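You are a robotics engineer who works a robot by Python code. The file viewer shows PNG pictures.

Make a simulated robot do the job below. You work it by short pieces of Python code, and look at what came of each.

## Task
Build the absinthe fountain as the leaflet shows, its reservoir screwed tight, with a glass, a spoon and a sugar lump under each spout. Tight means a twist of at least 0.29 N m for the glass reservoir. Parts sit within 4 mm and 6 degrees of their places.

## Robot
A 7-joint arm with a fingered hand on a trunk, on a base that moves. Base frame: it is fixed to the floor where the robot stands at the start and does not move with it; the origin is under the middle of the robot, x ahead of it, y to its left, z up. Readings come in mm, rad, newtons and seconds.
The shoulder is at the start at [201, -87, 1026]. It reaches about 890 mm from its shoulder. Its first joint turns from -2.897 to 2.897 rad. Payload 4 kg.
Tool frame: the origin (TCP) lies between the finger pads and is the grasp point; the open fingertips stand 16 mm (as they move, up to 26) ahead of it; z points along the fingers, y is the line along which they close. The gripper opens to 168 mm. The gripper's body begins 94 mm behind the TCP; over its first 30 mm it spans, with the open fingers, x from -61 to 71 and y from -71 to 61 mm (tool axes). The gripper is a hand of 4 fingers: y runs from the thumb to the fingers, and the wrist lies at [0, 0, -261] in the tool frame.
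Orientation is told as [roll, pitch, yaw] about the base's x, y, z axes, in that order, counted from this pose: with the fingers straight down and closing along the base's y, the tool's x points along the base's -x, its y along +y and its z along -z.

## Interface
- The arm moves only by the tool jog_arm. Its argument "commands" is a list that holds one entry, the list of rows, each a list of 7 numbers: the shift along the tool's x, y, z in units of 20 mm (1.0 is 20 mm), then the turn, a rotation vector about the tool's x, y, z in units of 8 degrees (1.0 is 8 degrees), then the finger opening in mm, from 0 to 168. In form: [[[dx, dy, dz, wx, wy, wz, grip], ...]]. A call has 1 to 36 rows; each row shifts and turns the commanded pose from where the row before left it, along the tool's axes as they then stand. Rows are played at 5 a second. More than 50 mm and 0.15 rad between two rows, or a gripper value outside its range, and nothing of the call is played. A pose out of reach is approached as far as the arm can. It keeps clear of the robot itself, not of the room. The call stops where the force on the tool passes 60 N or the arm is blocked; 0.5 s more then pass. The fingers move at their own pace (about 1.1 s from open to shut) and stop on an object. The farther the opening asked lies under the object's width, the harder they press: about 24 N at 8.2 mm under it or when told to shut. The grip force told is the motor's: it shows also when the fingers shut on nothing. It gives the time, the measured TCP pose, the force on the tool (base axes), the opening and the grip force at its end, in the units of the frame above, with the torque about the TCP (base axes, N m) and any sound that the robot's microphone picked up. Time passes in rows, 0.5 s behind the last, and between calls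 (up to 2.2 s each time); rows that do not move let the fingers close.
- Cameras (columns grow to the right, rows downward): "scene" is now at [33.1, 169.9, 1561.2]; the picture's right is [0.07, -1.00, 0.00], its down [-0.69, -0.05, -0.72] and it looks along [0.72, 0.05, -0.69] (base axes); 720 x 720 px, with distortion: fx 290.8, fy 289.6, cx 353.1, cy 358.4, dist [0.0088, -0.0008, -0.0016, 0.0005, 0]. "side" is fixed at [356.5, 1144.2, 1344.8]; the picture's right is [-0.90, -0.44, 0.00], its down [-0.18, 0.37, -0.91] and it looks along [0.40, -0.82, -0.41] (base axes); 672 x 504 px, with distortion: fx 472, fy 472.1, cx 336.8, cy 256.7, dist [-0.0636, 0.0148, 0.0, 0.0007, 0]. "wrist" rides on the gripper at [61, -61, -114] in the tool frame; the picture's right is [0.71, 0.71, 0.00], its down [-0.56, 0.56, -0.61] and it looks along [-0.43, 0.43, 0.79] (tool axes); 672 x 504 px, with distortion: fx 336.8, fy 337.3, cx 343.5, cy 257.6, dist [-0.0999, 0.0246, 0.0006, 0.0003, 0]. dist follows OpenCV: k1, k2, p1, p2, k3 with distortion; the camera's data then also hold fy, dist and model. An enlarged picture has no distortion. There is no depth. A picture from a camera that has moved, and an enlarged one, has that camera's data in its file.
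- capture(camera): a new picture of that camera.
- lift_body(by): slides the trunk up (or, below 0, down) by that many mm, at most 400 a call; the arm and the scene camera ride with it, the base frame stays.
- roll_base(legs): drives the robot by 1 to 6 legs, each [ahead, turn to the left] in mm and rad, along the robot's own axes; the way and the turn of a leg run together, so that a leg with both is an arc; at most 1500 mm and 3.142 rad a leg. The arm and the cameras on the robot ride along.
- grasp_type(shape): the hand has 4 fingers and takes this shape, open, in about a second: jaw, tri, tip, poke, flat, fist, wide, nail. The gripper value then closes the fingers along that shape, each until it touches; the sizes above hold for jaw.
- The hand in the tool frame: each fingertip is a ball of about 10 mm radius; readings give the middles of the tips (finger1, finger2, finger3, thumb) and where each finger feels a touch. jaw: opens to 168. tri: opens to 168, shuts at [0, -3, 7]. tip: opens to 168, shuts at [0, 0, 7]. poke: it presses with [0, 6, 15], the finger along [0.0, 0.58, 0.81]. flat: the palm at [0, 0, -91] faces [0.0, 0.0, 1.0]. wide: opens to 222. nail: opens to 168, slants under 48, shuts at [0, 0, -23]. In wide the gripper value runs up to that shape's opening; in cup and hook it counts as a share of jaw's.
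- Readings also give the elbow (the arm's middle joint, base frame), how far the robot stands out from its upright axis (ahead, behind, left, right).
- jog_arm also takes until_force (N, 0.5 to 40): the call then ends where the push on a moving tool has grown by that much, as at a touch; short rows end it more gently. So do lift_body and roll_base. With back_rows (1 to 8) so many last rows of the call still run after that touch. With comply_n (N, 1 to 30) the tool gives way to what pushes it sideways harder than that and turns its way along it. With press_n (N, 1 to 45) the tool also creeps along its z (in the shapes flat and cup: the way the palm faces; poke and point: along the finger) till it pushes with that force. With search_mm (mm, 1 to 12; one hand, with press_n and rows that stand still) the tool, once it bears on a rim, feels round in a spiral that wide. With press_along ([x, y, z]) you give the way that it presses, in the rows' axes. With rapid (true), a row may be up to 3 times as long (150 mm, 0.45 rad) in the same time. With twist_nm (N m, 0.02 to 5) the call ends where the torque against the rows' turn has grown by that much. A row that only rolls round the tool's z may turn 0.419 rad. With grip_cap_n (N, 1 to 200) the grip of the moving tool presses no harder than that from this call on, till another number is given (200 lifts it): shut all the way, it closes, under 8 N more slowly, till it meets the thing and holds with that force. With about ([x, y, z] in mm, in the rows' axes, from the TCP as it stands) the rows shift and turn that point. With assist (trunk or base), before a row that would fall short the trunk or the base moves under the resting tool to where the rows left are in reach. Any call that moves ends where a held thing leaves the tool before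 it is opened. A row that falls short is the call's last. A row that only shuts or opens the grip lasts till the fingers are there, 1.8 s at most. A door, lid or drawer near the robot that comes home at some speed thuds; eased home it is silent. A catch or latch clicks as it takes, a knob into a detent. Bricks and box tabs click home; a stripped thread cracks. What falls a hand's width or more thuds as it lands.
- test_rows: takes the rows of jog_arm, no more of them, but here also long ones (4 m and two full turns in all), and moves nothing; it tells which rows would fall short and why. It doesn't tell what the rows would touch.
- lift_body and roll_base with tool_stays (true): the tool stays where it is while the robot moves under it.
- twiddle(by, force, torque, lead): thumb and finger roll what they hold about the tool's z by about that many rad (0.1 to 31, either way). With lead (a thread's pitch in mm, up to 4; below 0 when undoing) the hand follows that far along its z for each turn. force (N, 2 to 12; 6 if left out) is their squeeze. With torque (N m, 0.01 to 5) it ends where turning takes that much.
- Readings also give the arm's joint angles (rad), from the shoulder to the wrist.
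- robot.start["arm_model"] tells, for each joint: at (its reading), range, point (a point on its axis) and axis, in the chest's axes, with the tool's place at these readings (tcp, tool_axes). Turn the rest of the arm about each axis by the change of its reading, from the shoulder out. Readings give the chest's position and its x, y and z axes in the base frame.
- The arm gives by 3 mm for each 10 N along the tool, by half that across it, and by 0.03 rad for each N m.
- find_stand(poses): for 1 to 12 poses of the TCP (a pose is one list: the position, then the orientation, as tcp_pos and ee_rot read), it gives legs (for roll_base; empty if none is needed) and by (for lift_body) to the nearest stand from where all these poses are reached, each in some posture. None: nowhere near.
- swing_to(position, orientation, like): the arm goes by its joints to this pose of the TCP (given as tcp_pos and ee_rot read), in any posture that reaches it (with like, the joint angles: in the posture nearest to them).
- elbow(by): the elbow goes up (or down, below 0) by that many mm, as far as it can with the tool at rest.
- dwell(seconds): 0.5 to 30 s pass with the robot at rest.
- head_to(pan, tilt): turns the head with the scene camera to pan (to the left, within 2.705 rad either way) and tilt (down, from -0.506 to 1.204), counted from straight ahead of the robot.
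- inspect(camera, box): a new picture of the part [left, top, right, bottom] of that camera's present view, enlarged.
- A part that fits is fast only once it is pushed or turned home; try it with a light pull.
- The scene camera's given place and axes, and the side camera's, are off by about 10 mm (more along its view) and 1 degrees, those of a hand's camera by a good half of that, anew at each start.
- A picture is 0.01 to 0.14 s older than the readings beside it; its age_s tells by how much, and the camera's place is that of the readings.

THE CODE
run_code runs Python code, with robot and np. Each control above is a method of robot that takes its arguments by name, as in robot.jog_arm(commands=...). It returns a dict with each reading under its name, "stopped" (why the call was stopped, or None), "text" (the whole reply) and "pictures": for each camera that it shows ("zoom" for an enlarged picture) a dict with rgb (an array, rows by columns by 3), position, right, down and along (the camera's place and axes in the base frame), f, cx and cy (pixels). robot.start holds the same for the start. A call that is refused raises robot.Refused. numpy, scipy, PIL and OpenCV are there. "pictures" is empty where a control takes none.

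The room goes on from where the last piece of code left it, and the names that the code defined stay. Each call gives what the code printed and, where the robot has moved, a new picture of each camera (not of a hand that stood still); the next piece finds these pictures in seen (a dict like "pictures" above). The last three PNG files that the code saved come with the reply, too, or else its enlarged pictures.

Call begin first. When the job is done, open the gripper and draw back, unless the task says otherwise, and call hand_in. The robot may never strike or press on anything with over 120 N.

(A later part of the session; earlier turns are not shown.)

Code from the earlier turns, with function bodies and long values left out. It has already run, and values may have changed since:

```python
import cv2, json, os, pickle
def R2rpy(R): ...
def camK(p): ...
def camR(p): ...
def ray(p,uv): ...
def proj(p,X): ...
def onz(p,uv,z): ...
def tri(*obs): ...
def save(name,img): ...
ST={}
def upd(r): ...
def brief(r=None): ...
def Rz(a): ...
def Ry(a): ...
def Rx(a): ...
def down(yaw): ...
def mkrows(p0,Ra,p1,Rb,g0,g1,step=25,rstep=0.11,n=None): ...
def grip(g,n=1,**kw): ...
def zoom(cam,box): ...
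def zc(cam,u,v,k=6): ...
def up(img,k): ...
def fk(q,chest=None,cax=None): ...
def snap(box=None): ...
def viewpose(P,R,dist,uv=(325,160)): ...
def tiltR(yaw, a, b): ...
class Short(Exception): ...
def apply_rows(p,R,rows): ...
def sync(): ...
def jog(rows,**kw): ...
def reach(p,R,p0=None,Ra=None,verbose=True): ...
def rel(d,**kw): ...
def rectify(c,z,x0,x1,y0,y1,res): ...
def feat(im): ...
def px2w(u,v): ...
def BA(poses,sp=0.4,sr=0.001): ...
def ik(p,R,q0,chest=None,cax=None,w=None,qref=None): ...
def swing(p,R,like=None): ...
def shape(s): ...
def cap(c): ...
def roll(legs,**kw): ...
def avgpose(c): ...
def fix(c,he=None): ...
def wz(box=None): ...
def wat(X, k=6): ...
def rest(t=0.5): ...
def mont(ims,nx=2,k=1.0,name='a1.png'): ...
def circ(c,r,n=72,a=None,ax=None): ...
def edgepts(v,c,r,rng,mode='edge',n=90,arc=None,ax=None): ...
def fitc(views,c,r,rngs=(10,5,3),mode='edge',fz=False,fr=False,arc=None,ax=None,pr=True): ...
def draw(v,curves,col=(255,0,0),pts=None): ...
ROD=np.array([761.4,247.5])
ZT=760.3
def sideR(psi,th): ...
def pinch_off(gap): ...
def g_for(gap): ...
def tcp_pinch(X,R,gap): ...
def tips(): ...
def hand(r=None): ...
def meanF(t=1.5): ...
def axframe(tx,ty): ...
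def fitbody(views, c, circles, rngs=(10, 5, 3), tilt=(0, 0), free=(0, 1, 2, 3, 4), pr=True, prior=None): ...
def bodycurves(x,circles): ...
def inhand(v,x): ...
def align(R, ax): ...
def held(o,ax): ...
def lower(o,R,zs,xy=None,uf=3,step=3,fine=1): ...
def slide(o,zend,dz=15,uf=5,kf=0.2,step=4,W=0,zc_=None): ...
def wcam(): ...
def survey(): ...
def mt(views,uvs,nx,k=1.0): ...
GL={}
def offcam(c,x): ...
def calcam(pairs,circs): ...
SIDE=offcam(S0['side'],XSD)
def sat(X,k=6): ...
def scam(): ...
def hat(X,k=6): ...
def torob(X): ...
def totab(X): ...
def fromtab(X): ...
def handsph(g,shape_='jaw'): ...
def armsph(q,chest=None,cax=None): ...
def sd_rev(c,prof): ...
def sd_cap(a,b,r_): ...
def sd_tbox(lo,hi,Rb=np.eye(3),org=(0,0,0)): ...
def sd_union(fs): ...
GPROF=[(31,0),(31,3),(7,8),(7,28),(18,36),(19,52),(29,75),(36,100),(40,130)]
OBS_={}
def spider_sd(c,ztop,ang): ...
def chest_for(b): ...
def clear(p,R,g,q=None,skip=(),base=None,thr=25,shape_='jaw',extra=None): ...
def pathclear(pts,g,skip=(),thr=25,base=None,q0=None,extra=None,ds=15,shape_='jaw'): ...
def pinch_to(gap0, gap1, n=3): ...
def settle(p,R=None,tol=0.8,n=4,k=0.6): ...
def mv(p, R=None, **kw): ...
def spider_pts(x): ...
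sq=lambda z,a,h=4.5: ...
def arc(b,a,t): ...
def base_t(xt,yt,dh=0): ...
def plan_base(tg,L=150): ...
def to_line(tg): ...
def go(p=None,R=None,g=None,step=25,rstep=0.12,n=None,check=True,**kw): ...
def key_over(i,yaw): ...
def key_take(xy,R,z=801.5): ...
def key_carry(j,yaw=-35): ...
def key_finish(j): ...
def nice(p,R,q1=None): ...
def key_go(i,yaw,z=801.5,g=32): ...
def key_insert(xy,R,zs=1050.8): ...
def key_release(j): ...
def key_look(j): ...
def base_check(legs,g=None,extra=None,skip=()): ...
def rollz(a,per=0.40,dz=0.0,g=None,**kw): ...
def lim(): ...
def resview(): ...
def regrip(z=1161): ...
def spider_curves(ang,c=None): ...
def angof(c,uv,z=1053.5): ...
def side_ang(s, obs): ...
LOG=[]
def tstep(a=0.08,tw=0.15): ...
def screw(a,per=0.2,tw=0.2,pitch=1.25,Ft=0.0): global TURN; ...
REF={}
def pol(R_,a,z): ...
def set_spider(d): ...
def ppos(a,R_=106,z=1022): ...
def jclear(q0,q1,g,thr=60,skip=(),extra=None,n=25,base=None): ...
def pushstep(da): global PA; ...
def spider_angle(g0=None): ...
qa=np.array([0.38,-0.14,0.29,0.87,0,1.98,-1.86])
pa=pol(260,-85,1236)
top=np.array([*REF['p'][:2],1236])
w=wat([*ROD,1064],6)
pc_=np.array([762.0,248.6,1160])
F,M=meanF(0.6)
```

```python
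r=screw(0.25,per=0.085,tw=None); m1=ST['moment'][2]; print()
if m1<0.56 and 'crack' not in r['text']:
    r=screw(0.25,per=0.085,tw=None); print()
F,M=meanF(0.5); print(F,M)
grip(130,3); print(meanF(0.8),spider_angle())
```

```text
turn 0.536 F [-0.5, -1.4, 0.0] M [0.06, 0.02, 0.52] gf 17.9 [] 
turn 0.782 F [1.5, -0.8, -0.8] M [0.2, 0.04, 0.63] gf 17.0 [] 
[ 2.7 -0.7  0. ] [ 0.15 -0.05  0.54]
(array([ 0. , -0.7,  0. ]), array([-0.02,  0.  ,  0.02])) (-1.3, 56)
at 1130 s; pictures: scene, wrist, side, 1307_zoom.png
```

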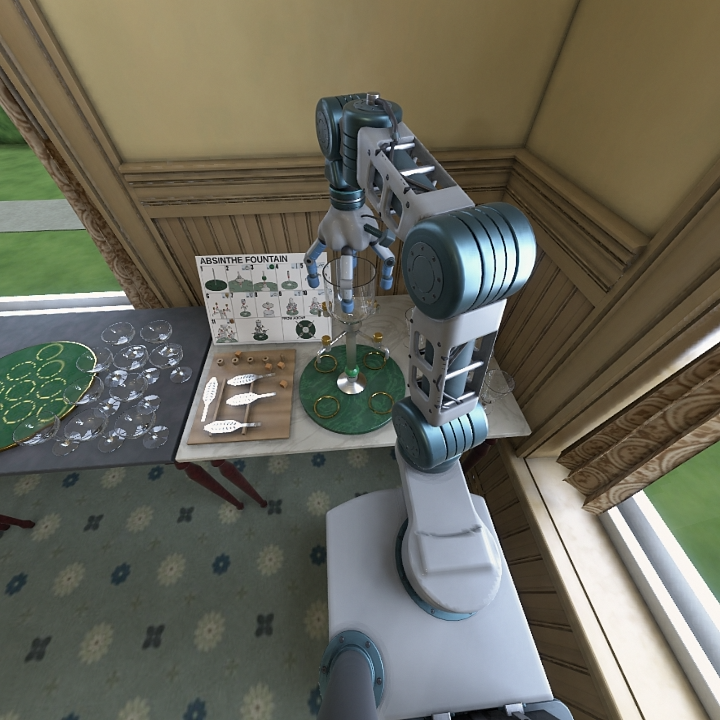

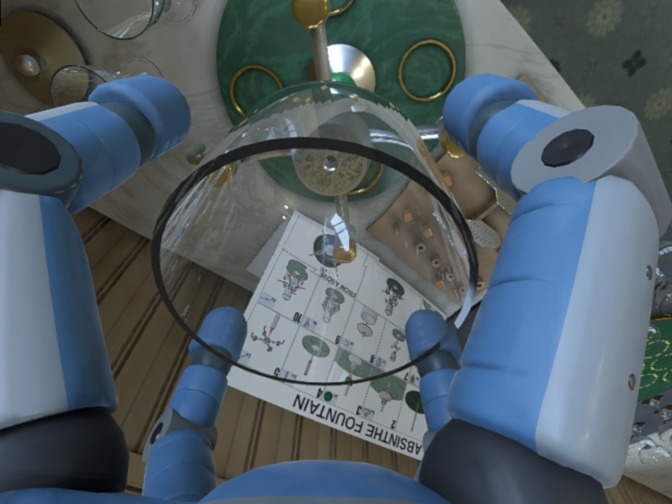

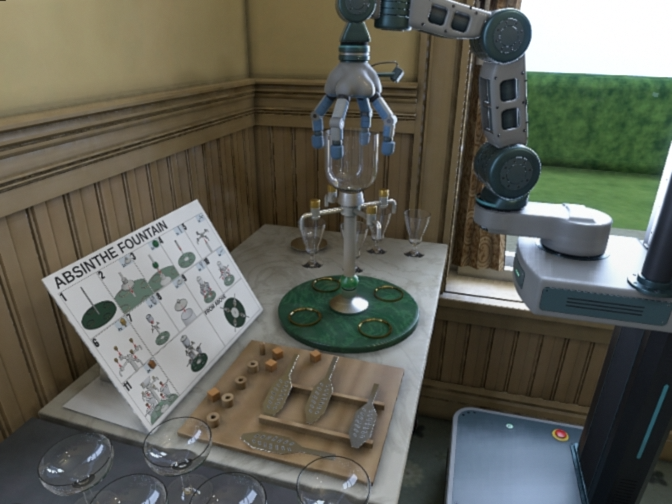

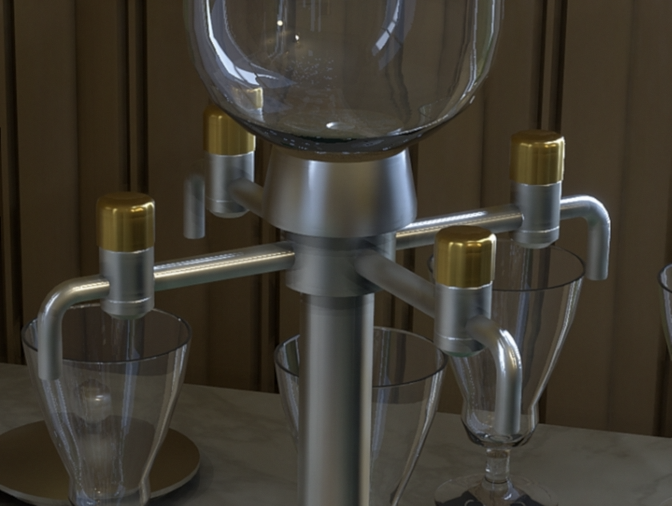

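```python
print(GPROF, GL)
w0=wz([0,0,672,504])
rel([0,0,78],step=15,check=False); brief()
w1=wat([*ROD,1185],1.6); s1=sat([*ROD,1130],6); h1=hat([*ROD,1130],6)
x=fitc([w0,w1,h1],[*ROD,1185],55,(12,8,4),'dark')
mont([draw(v,[circ(x[:3],x[3])]) for v in (w0,w1,s1,h1)],2,1,'m.png')
```

```text
[(31, 0), (31, 3), (7, 8), (7, 28), (18, 36), (19, 52), (29, 75), (36, 100), (40, 130)] {'g1': array([967.74,  53.86, 889.76,  38.69]), 'g2': array([849.8 ,  27.14, 890.55,  38.82]), 'g3': array([ 837.96, -121.82,  890.53,   38.74]), 'g4': array([ 728.3 , -153.38,  890.28,   38.8 ])}
t 1131.6 tcp [ 761.7  247.1 1239.9] rot [0.002, -0.005, 0.048] F [-0.9  0.9 -0.2] M [0.01, 0.0, 0.01] w 129.6 gf 0.0 q [-0.04, -0.28, 0.17, 1.03, -0.0, 1.94, -1.11] 
fit [ 761.78  247.39 1184.37   54.66] med px 1.02 251
at 1132 s; pictures: scene, wrist, side, m.png
```

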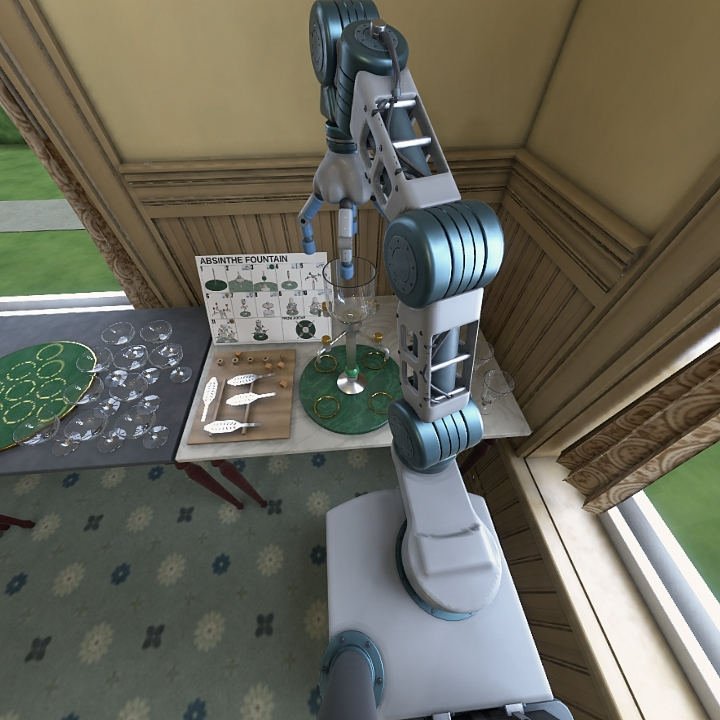

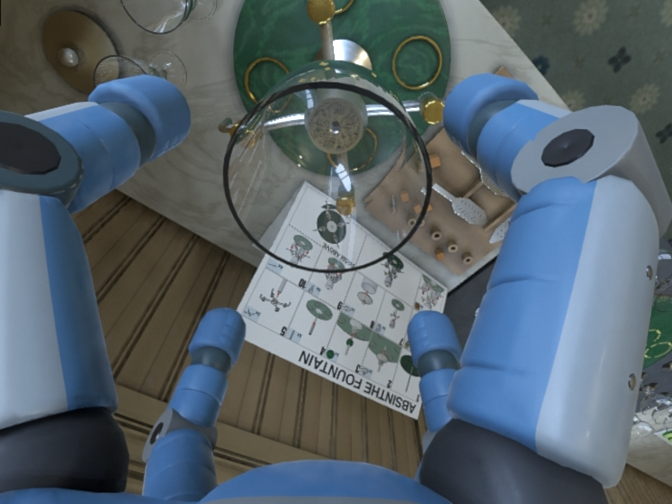

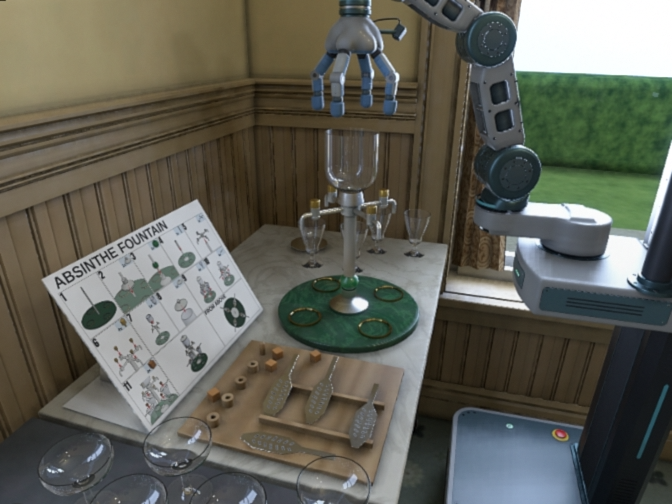

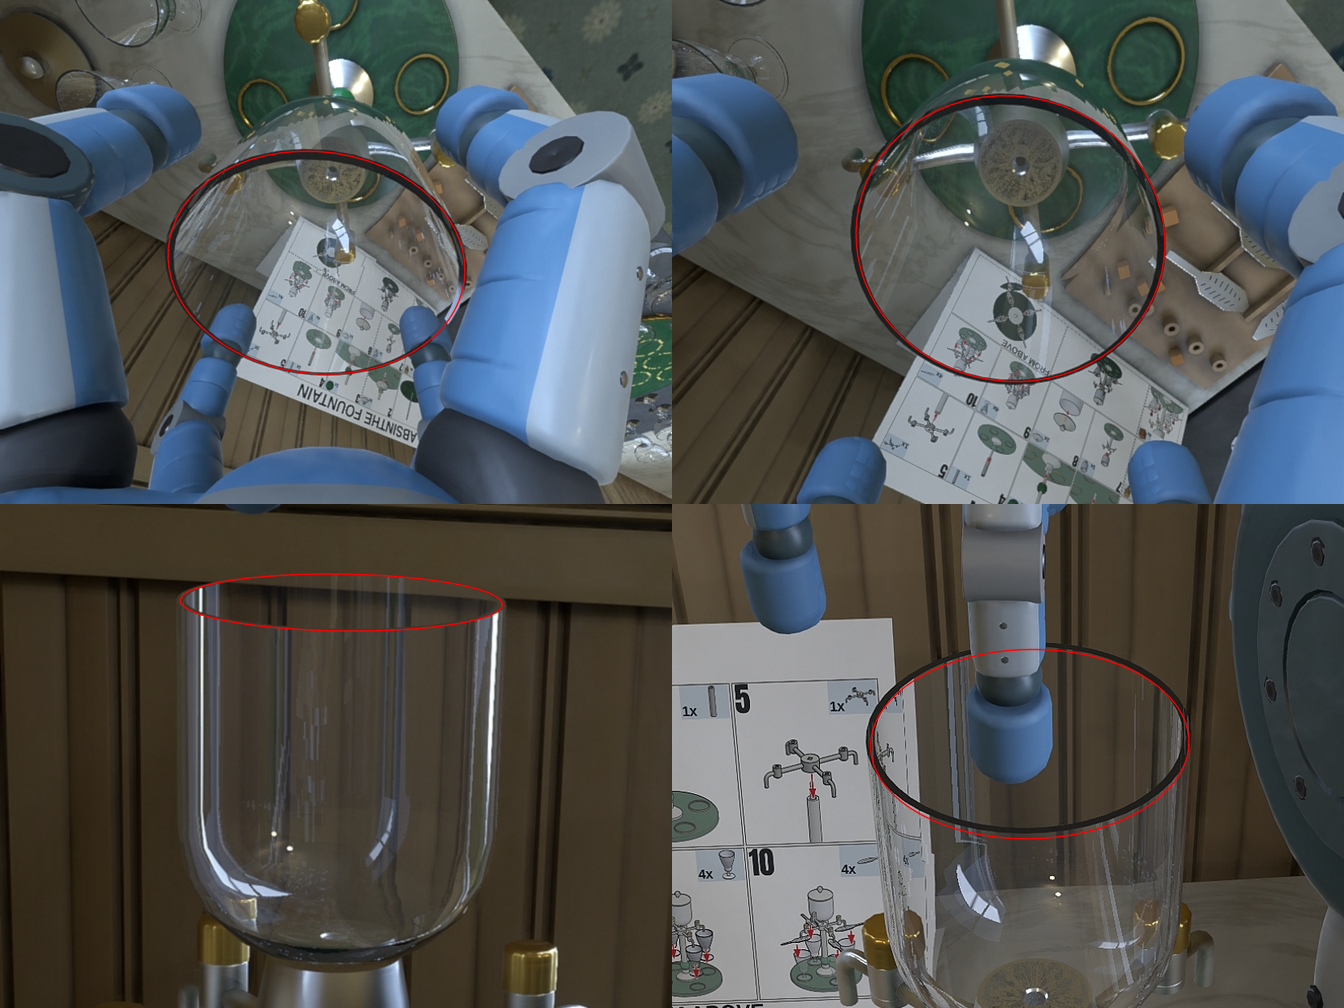

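```python
RIM=np.array([761.7,247.4,1184.6]); set_spider(-0.7)
LID=np.array([1083.4,-85.7])
bt=base_t(-425,-118)
for yaw in (-0.6,-1.0,-0.2):
    R=down(yaw)
    b=bt; cb=chest_for(b)
    for z in (900,795):
        p=np.array([*LID,z])
        q,e=ik(p,R,[0.35,0,0.8,1.3,0,1.0,-1.0],*cb,w=[3,3,0,0,10,0,0])
        print(yaw,z,round(e,1),np.round(q,2),clear(p,R,70,q,base=b,thr=70))
pw=fromtab([100,-300,1150])
pathclear([(ST['p'],ST['R']),(fromtab([30,-190,1236]),down(-0.3)),(pw,down(-0.6))],80,thr=60)
```

```text
-0.6 900 0.0 [ 0.39  0.03  0.94  1.02  0.    1.19 -1.2 ] []
-0.6 795 0.0 [ 0.39  0.03  1.14  1.02  0.    0.98 -1.2 ] [(0.6, 'lid', 't0'), (16.7, 'table', 't0')]
-1.0 900 0.0 [ 0.39  0.03  0.94  1.02  0.    1.19 -0.8 ] [(60.8, 'wallR', 'k2')]
-1.0 795 0.0 [ 0.39  0.03  1.14  1.02  0.    0.98 -0.8 ] [(0.6, 'lid', 't0'), (16.7, 'table', 't0'), (60.0, 'g1', 'cam'), (60.8, 'wallR', 'k2')]
-0.2 900 0.0 [ 0.39  0.03  0.94  1.02  0.    1.19 -1.6 ] [(60.4, 'wallR', 'k3')]
-0.2 795 0.0 [ 0.39  0.03  1.14  1.02  0.    0.98 -1.6 ] [(0.6, 'lid', 't0'), (16.7, 'table', 't0'), (60.4, 'wallR', 'k3')]
clear [(35.0, 'res', 't1')] ikerr 0.0 qend [ 0.32 -0.01  0.58  0.75  0.    1.81 -1.1 ]
at 1132 s; pictures: none, as the robot has not moved
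```

```python
sync(); go(fromtab([30,-190,1238]),down(-0.3),g=80,step=25); go(fromtab([100,-320,1100]),down(-0.6),step=25); brief()
legs=to_line(bt); print(legs)
if base_check([[110,0]]):
    roll([[110,0]]); print(totab([*ST['robot x, y, heading'][:2],0]))
    p=np.array([*LID,900]); pathclear([(ST['p'],ST['R']),(p,down(-0.6))],80,thr=70)
    go(p,down(-0.6),step=20); brief(); rest(0.5)
    L1=wat([*LID,790],2.2); mont([L1,hat([*LID,790],6)['rgb'][100:604,24:]],2,1,'m.png')
```

```text
t 1135.9 tcp [ 917.3  -47.8 1096.5] rot [-0.003, 0.005, -0.598] F [-0.1  0.5 -0.2] M [0.02, -0.05, 0.0] w 79.4 gf 0.1 q [0.35, 0.0, 0.54, 1.01, -0.05, 1.6, -1.08] 
[[np.float64(57.64560252548076), np.float64(0.06369231751473371)], [np.float64(57.64560252548076), np.float64(-0.07066873381131207)]]
base ymin -391 xmin -802 leg 28 [] end [-430.19 -121.51] 0.007
base [358.7, 59.1, 0.189]
[-429.7  -114.11    0.  ]
clear [] ikerr 0.0 qend [ 0.41  0.01  0.98  0.94  0.    1.22 -1.2 ]
t 1140.1 tcp [1082.1  -84.3  899.8] rot [0.002, 0.002, -0.597] F [-0.3 -0.2  0.7] M [-0.01, 0.0, 0.05] w 79.4 gf 0.1 q [0.41, 0.0, 0.98, 0.95, -0.0, 1.22, -1.2]
at 1141 s; pictures: scene, wrist, side, m.png
```

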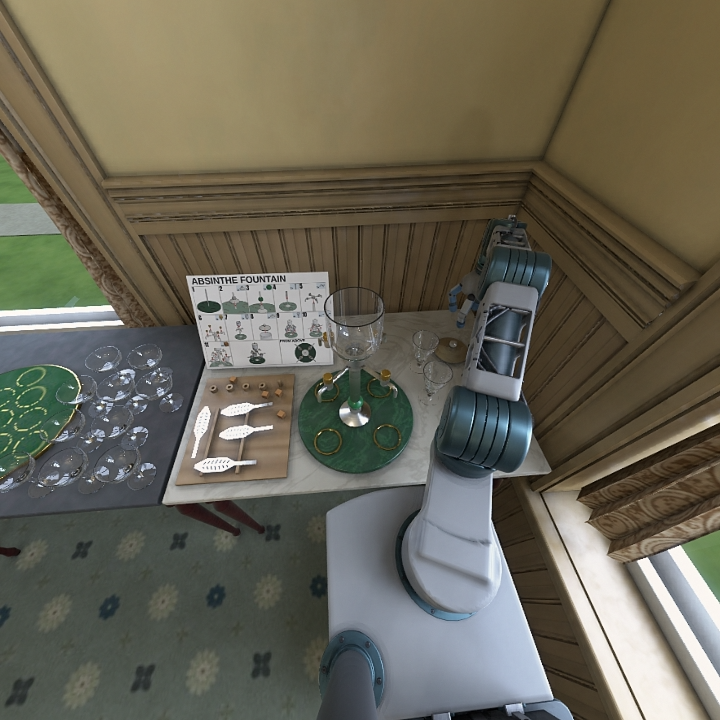

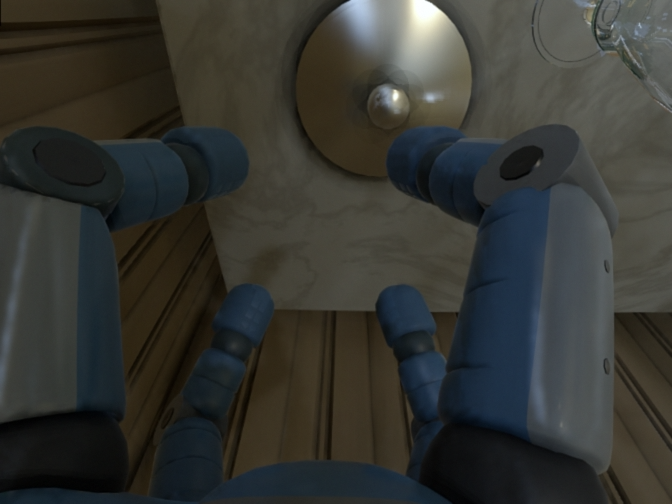

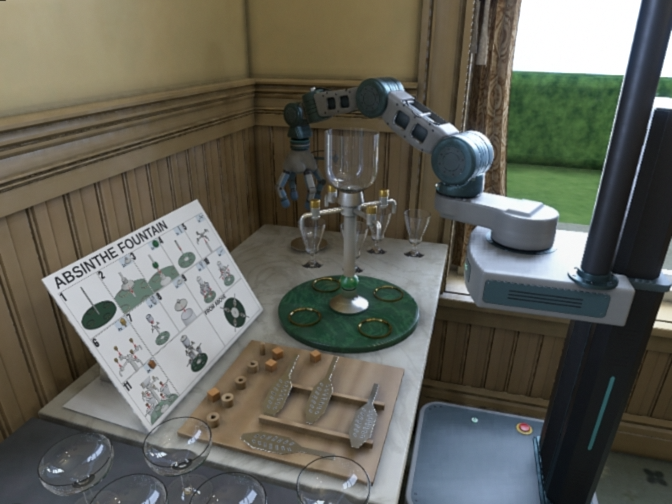

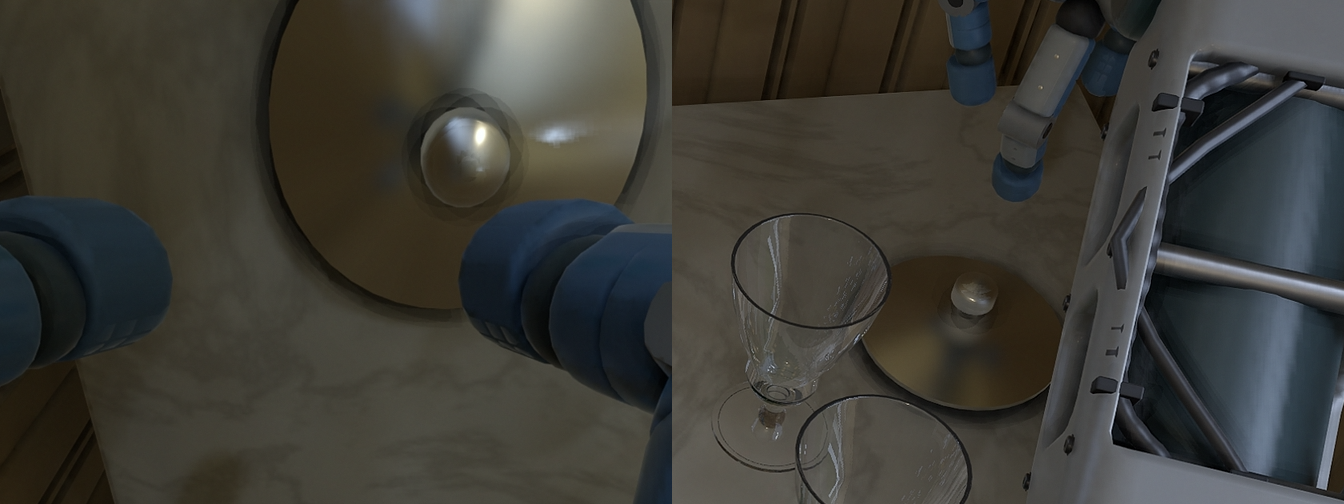

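```python
H1=hat([*LID,790],6)
X,e=tri((L1,(466,158)),(H1,(302,396))); print(X,e)
print('g1 check'); fitc([H1],GL['g1'][:3],38.8,(25,12,5),'dark',fz=True,fr=True)
go(np.r_[X[:2]+[-8,0],860],down(-0.6),step=15); rest(0.5); brief()
L2=wat(X-[0,0,15],1.7)
x=fitc([L1,L2],[*X[:2],770.7],58,(20,10,5,3),'edge')
mont([draw(v,[circ(x[:3],x[3])],pts=[X]) for v in (L1,L2)],2,1,'m.png')
```

```text
[1047.3   -51.62  789.26] [4.4, 4.4]
g1 check
fit [969.82  53.45 889.76  38.8 ] med px 0.26 90
t 1142.4 tcp [1039.2  -51.9  861.6] rot [0.001, 0.002, -0.597] F [0.3 0.3 0.2] M [-0.02, -0.02, -0.03] w 79.4 gf 0.0 q [0.38, -0.01, 0.82, 1.38, 0.0, 0.94, -1.16] 
fit [1041.47  -58.37  772.89   57.45] med px 0.59 140
at 1142 s; pictures: scene, wrist, side, m.png
```

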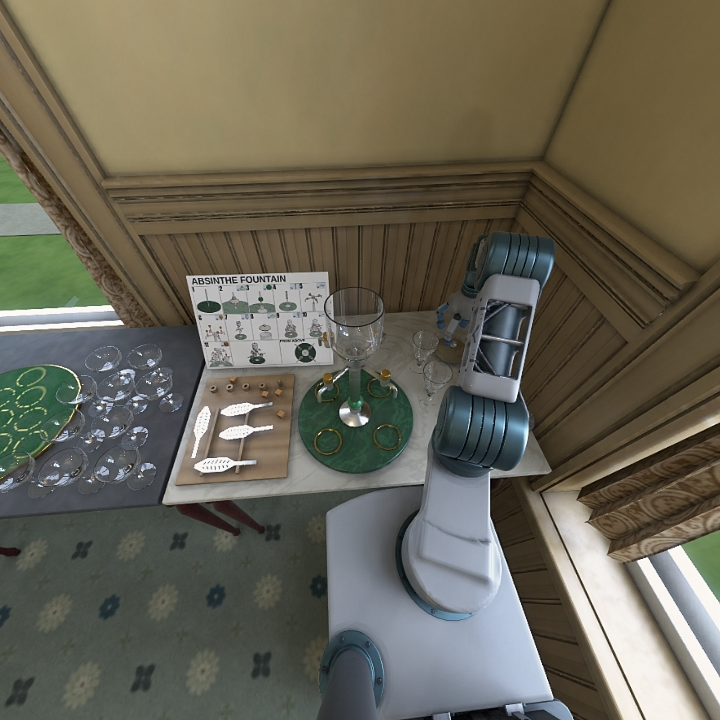

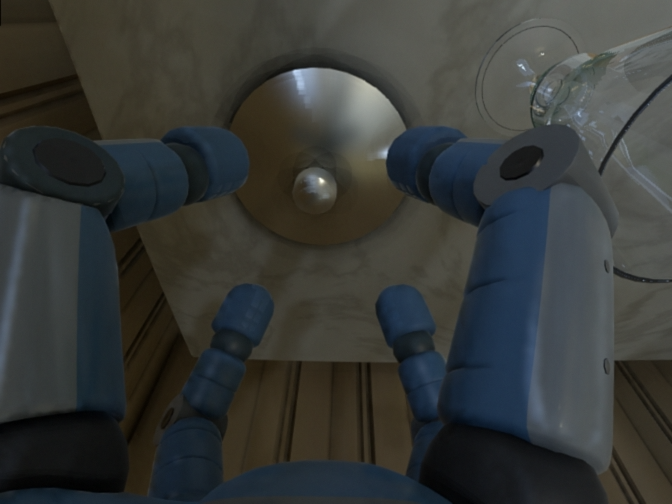

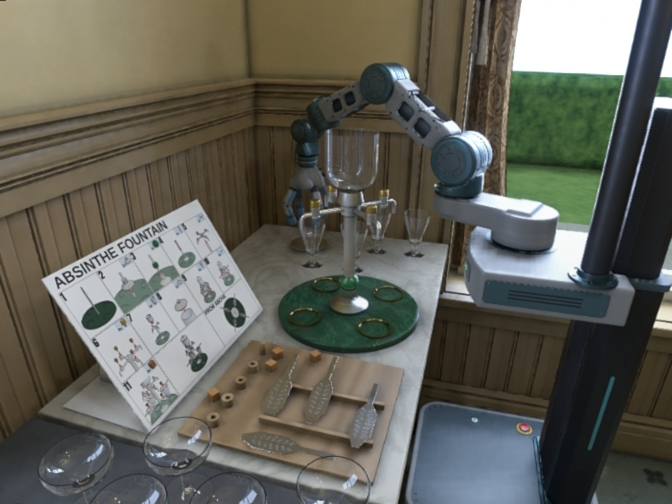

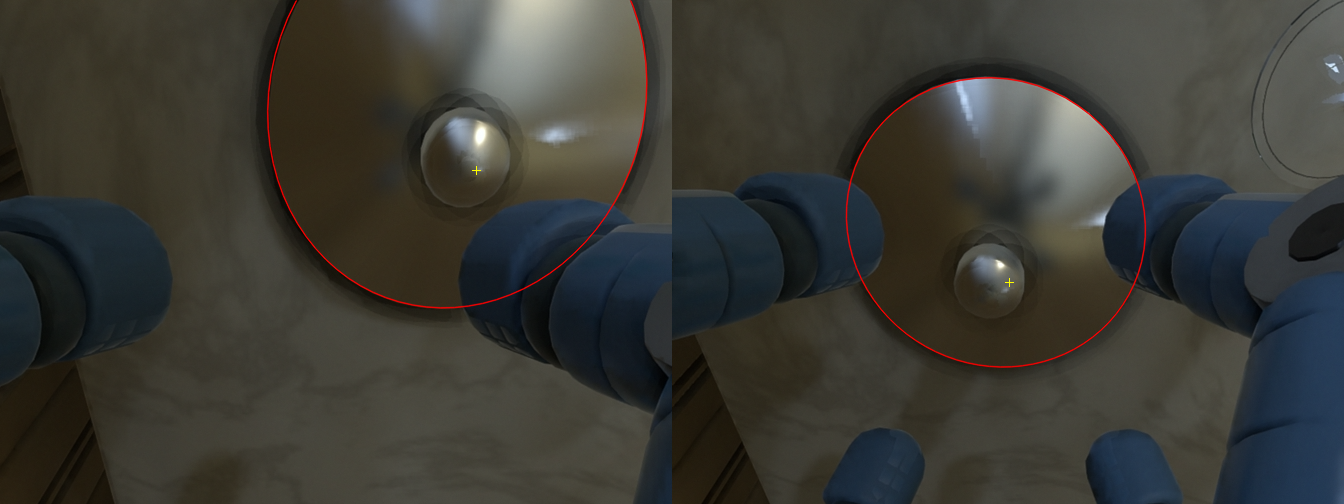

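```python
X,e=tri((L1,(465.5,157.5)),(L2,(317,281))); print(X,e)
d=np.linalg.norm(X-np.array(L2['position'])); print('dia',70/L2['f']*((X-np.array(L2['position']))@np.array(L2['along'])))
s0=robot.start['pictures']['side']['rgb']; s1=seen['side']['rgb']
save('m.png',np.hstack([up(s0[215:275,270:350],8),up(s1[215:275,270:350],8)]))
LID=x[:2].copy(); OBS_['lid']=sd_rev([*LID,ZT],[(53,0),(58,11),(58,13),(12,27),(12,52)])
print(proj(SIDE,[*LID,772]),proj(SIDE,[1083.4,-85.7,770.7]))
```

```text
[1041.29  -58.28  804.  ] [0.6, 0.6]
dia 24.037292767924065
[309.19 242.  ] [302.08 237.14]
at 1142 s; pictures: m.png
```

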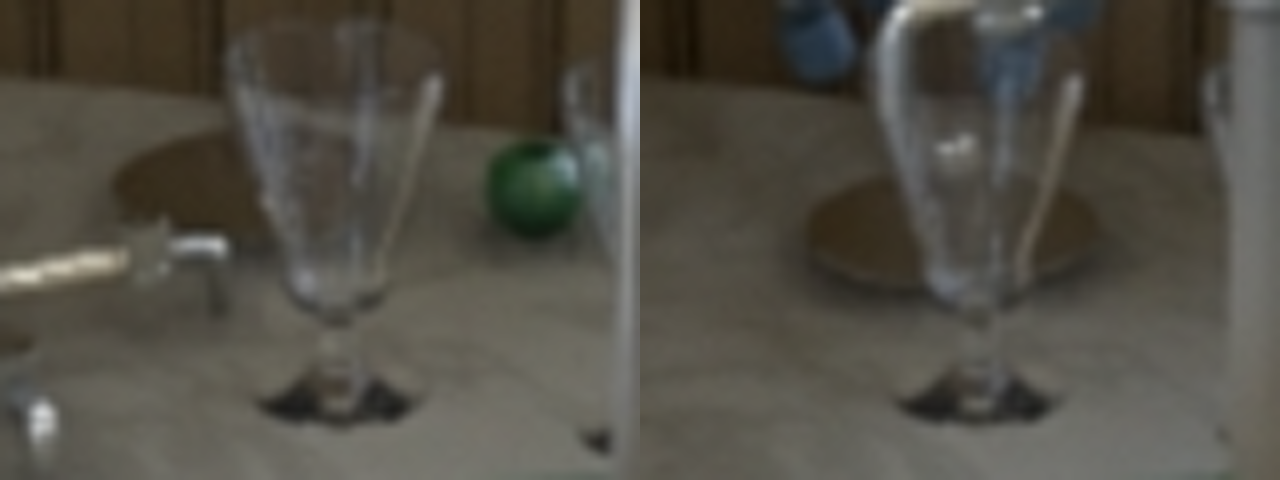

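```python
import os,glob
print(os.getcwd()); fs=sorted(glob.glob('*side*.png')+glob.glob('*/*side*.png')+glob.glob('/tmp/**/*side*.png',recursive=True)); print(len(fs),fs[:5],fs[-5:])
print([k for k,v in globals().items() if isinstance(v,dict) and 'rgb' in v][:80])
```

```text
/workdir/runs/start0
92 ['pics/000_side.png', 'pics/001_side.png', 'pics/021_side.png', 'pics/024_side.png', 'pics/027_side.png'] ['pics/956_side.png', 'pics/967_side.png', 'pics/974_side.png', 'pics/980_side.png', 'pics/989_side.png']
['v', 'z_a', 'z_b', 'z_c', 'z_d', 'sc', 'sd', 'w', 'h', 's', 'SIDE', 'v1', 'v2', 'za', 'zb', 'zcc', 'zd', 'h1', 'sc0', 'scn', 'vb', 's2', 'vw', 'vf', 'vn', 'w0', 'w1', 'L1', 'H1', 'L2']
at 1142 s; pictures: none, as the robot has not moved
```

```python
from PIL import Image
fs=sorted(glob.glob('pics/*_side.png'),key=lambda f:int(os.path.basename(f).split('_')[0]))
sel=fs[::2][:48]; T=[]
for f in sel:
    a=np.array(Image.open(f).convert('RGB'))[218:262,278:338]; a=np.clip(up(a,4).astype(float)*1.6,0,255).astype(np.uint8).copy()
    cv2.putText(a,os.path.basename(f).split('_')[0],(3,14),cv2.FONT_HERSHEY_SIMPLEX,0.5,(255,255,0),1); T.append(a)
while len(T)%8: T.append(np.zeros_like(T[0]))
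save('m.png',np.vstack([np.hstack(T[i:i+8]) for i in range(0,len(T),8)]))
```

```text
at 1142 s; pictures: m.png
```

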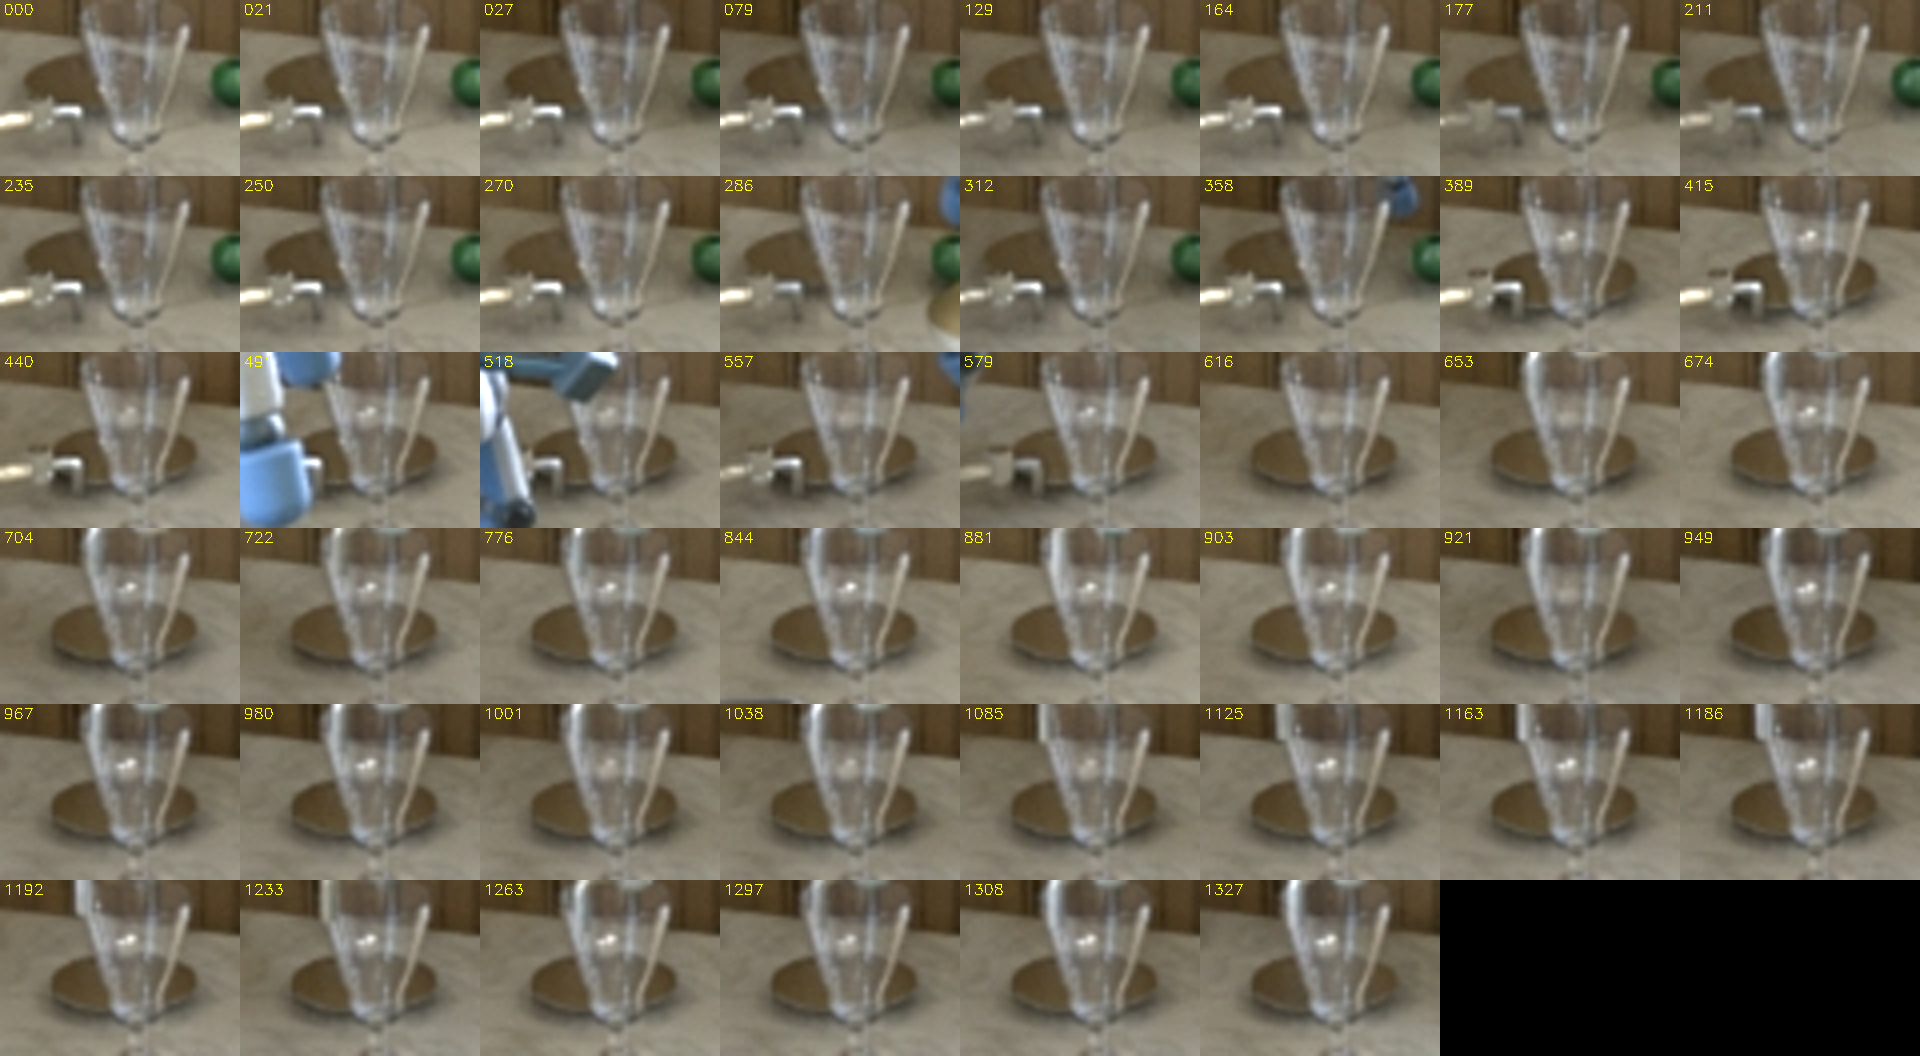

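```python
fa=sorted(glob.glob('pics/*.png'),key=lambda f:int(os.path.basename(f).split('_')[0]))
sel=[f for f in fa if 357<=int(os.path.basename(f).split('_')[0])<=390]; print([os.path.basename(f) for f in sel])
sel=[f for f in sel if 'wrist' in f or 'side' in f][:9]
mont([np.array(Image.open(f).convert('RGB')) for f in sel],3,0.8,'m.png')
```

```text
['357_zoom.png', '358_scene.png', '358_wrist.png', '358_side.png', '370_zoom.png', '371_zoom.png', '372_scene.png', '372_wrist.png', '372_side.png', '389_wrist.png', '389_side.png', '389_scene.png']
at 1142 s; pictures: m.png
```

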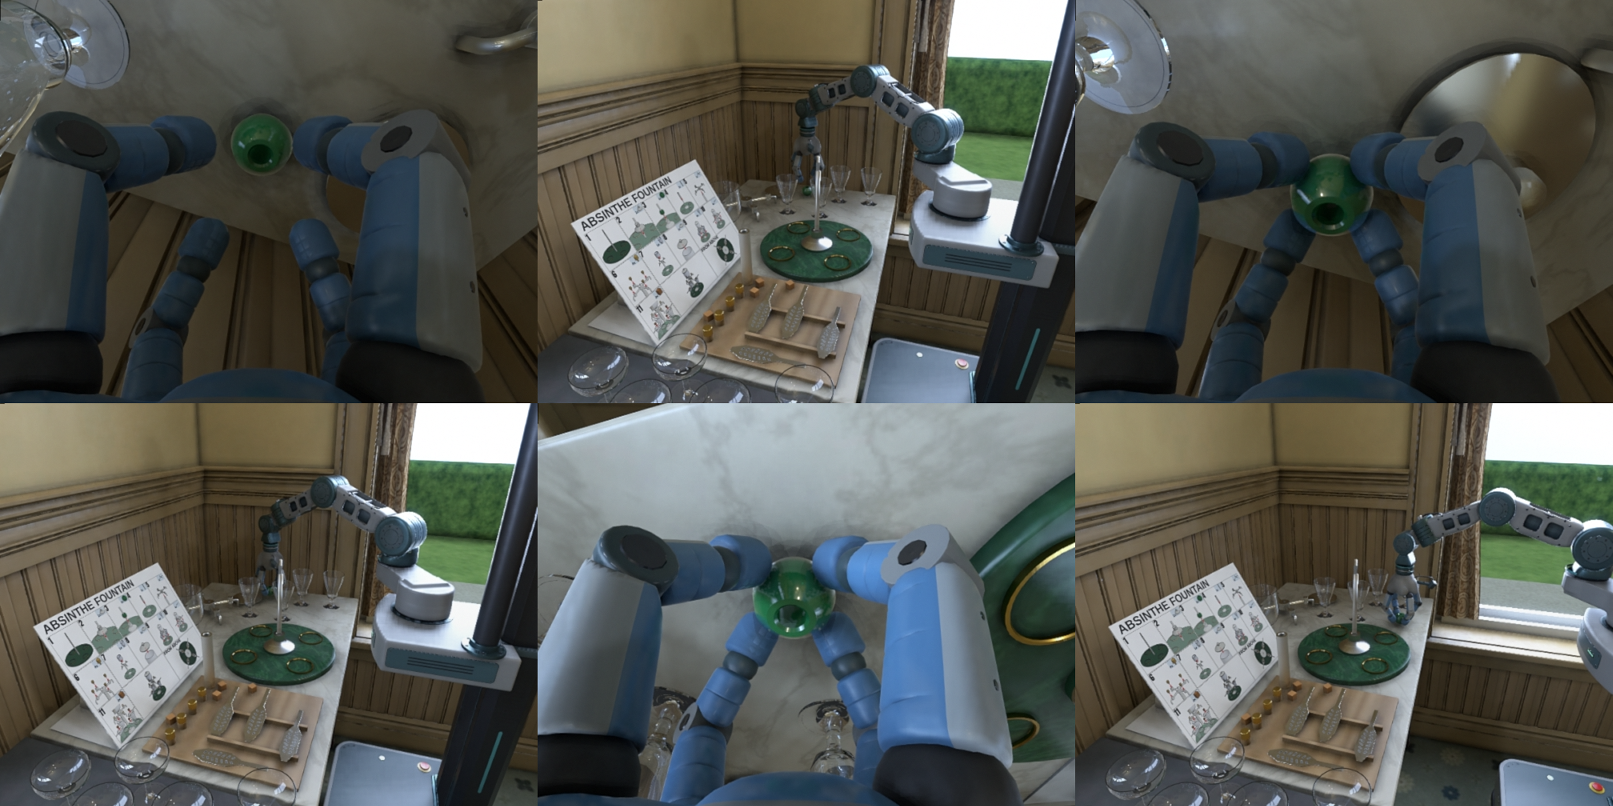

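```python
Rl=down(-0.6); grip(56,2)
p=np.array([*LID,830]); print(clear([*LID,809.5],Rl,56,ST['joint angles'],thr=40))
go(p,Rl,step=10); settle(p,Rl,tol=0.8,n=4)
r=mv([*LID,809.5],step=3,until_force=4); settle([*LID,809.5],Rl,tol=0.9,n=2); F0,M0=meanF(0.8); print(F0)
grip(32,2); grip(15,3); hand(); print(meanF(0.8))
rel([0,0,12],step=3,check=False); print(meanF(0.8)); hand()
L3=wz([0,0,672,504]); mont([L3,sat([*LID,800],6)],2,1,'m.png')
```

```text
[(10.9, 'lid', 't0'), (31.2, 'table', 't0'), (32.1, 'g1', 'k0')]
settled [ 0.77  0.43 -0.2 ] [0.001, 0.0, -0.002]
settled [ 0.87 -0.27 -0.3 ] [0.001, 0.0, -0.002]
[-0.3  0.5 -0.6]
w 22.4 gf 21.8 tips [[18.8, -0.2, 5.2], [-0.4, 18.2, 4.4], [-17.4, -0.3, 6.2], [0.4, -17.1, 4.8]] touch ['touch: [[11.6, 0.2, 6.6], [0.4, 12.2, 7.1], [-11.3, 0.7, 5.8], [-0.9, -11.0, 6.3]]']
(array([0.3, 0.6, 0.7]), array([-0.03, -0.02,  0.02]))
(array([-1. ,  0.2, -1.1]), array([-0.01, -0.05,  0.01]))
w 22.4 gf 21.5 tips [[18.8, -0.2, 5.2], [-0.4, 18.2, 4.4], [-17.4, -0.3, 6.2], [0.4, -17.1, 4.8]] touch ['touch: [[11.6, 0.5, 6.1], [1.0, 12.1, 6.2], [-12.2, 1.2, 6.3], [0.2, -10.6, 5.5]]']
at 1158 s; pictures: scene, wrist, side, m.png
```

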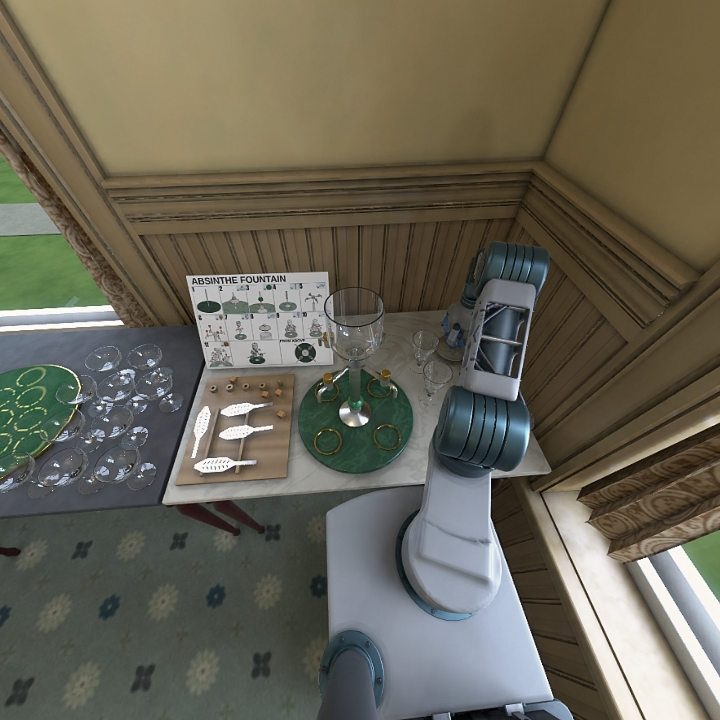

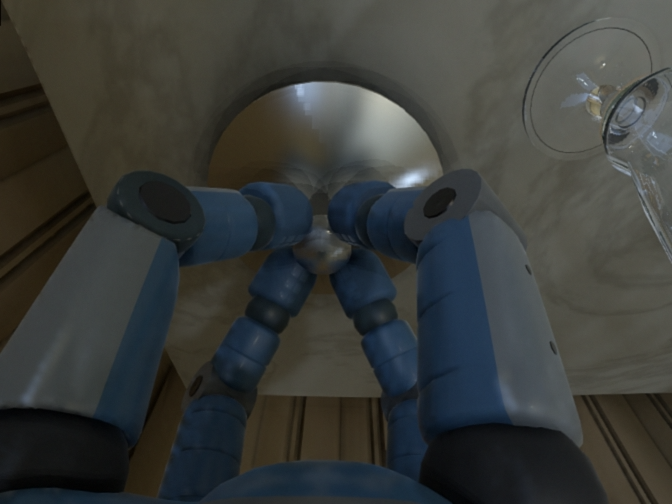

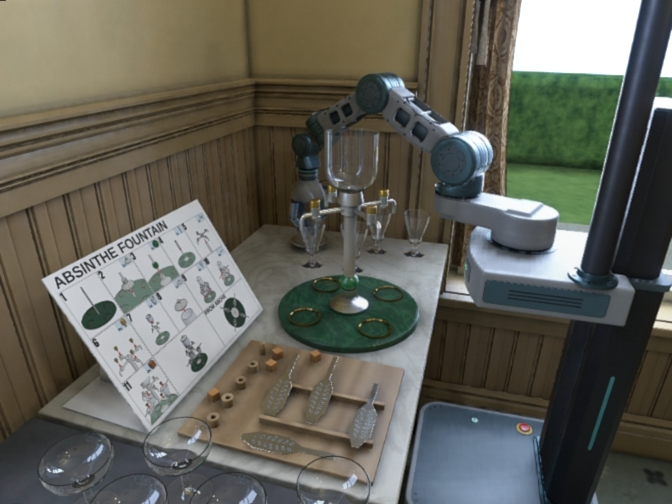

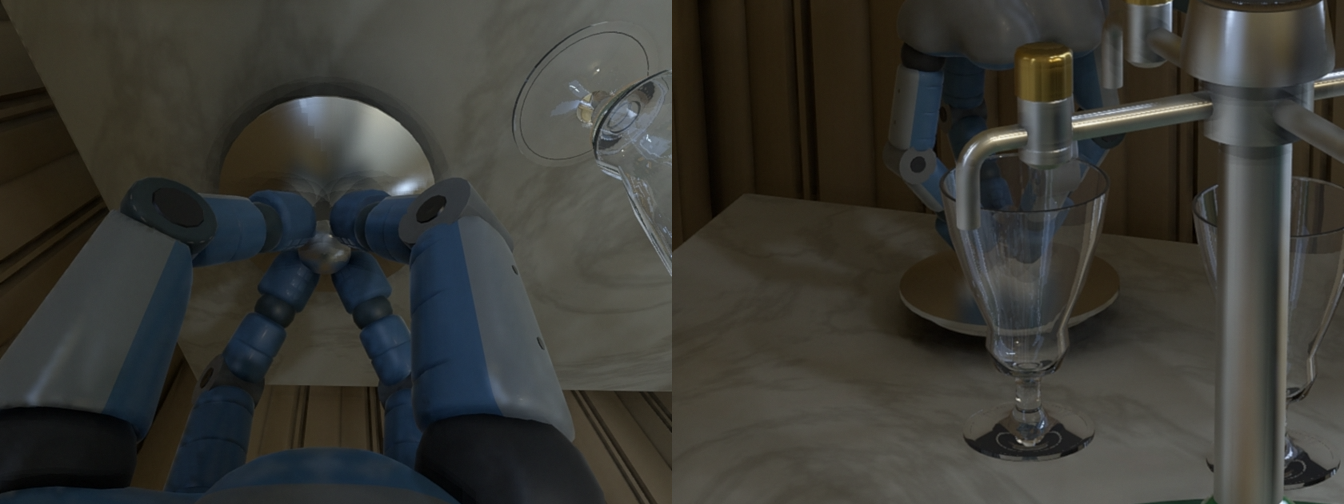

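```python
EXL=np.array([[52*np.cos(a),52*np.sin(a),41,9] for a in np.arange(16)*np.pi/8])
OBS_.pop('lid',None)
p1=np.array([*LID,960.]); p2=fromtab([90,-250,1180]); p3=fromtab([40,-170,1262]); p4=np.array([*RIM[:2],1262])
q=pathclear([(ST['p'],Rl),(p1,Rl),(p2,Rl),(p3,Rl),(p4,Rl)],15,thr=70,extra=EXL)
go(p1,Rl,step=15); go(p2,Rl,step=20); go(p3,Rl,step=20); brief(); hand()
```

```text
clear [(10.5, 'table', 'held'), (27.0, 'res', 'held'), (33.8, 'g1', 'held'), (66.5, 'spider', 'link1'), (68.4, 'g3', 'cam'), (69.8, 'kk3', 'shoulder')] ikerr 0.0 qend [-0.23 -0.1  -0.22  1.37 -0.    1.99 -0.45]
t 1166.5 tcp [ 829.3   84.8 1263.8] rot [-0.001, 0.001, -0.598] F [-0.9 -0.1 -0.4] M [0.0, 0.01, -0.02] w 22.5 gf 22.3 q [0.18, -0.06, -0.12, 1.26, 0.0, 2.0, -0.91] 
w 22.5 gf 22.3 tips [[17.9, 0.1, 4.4], [-0.4, 18.2, 4.4], [-17.4, -0.3, 6.2], [0.4, -17.1, 4.8]] touch ['touch: [[12.6, -0.7, 6.4], [0.5, 12.4, 5.4], [-10.5, 1.1, 5.8], [0.3, -11.8, 5.3]]']
at 1166 s; pictures: scene, wrist, side
```

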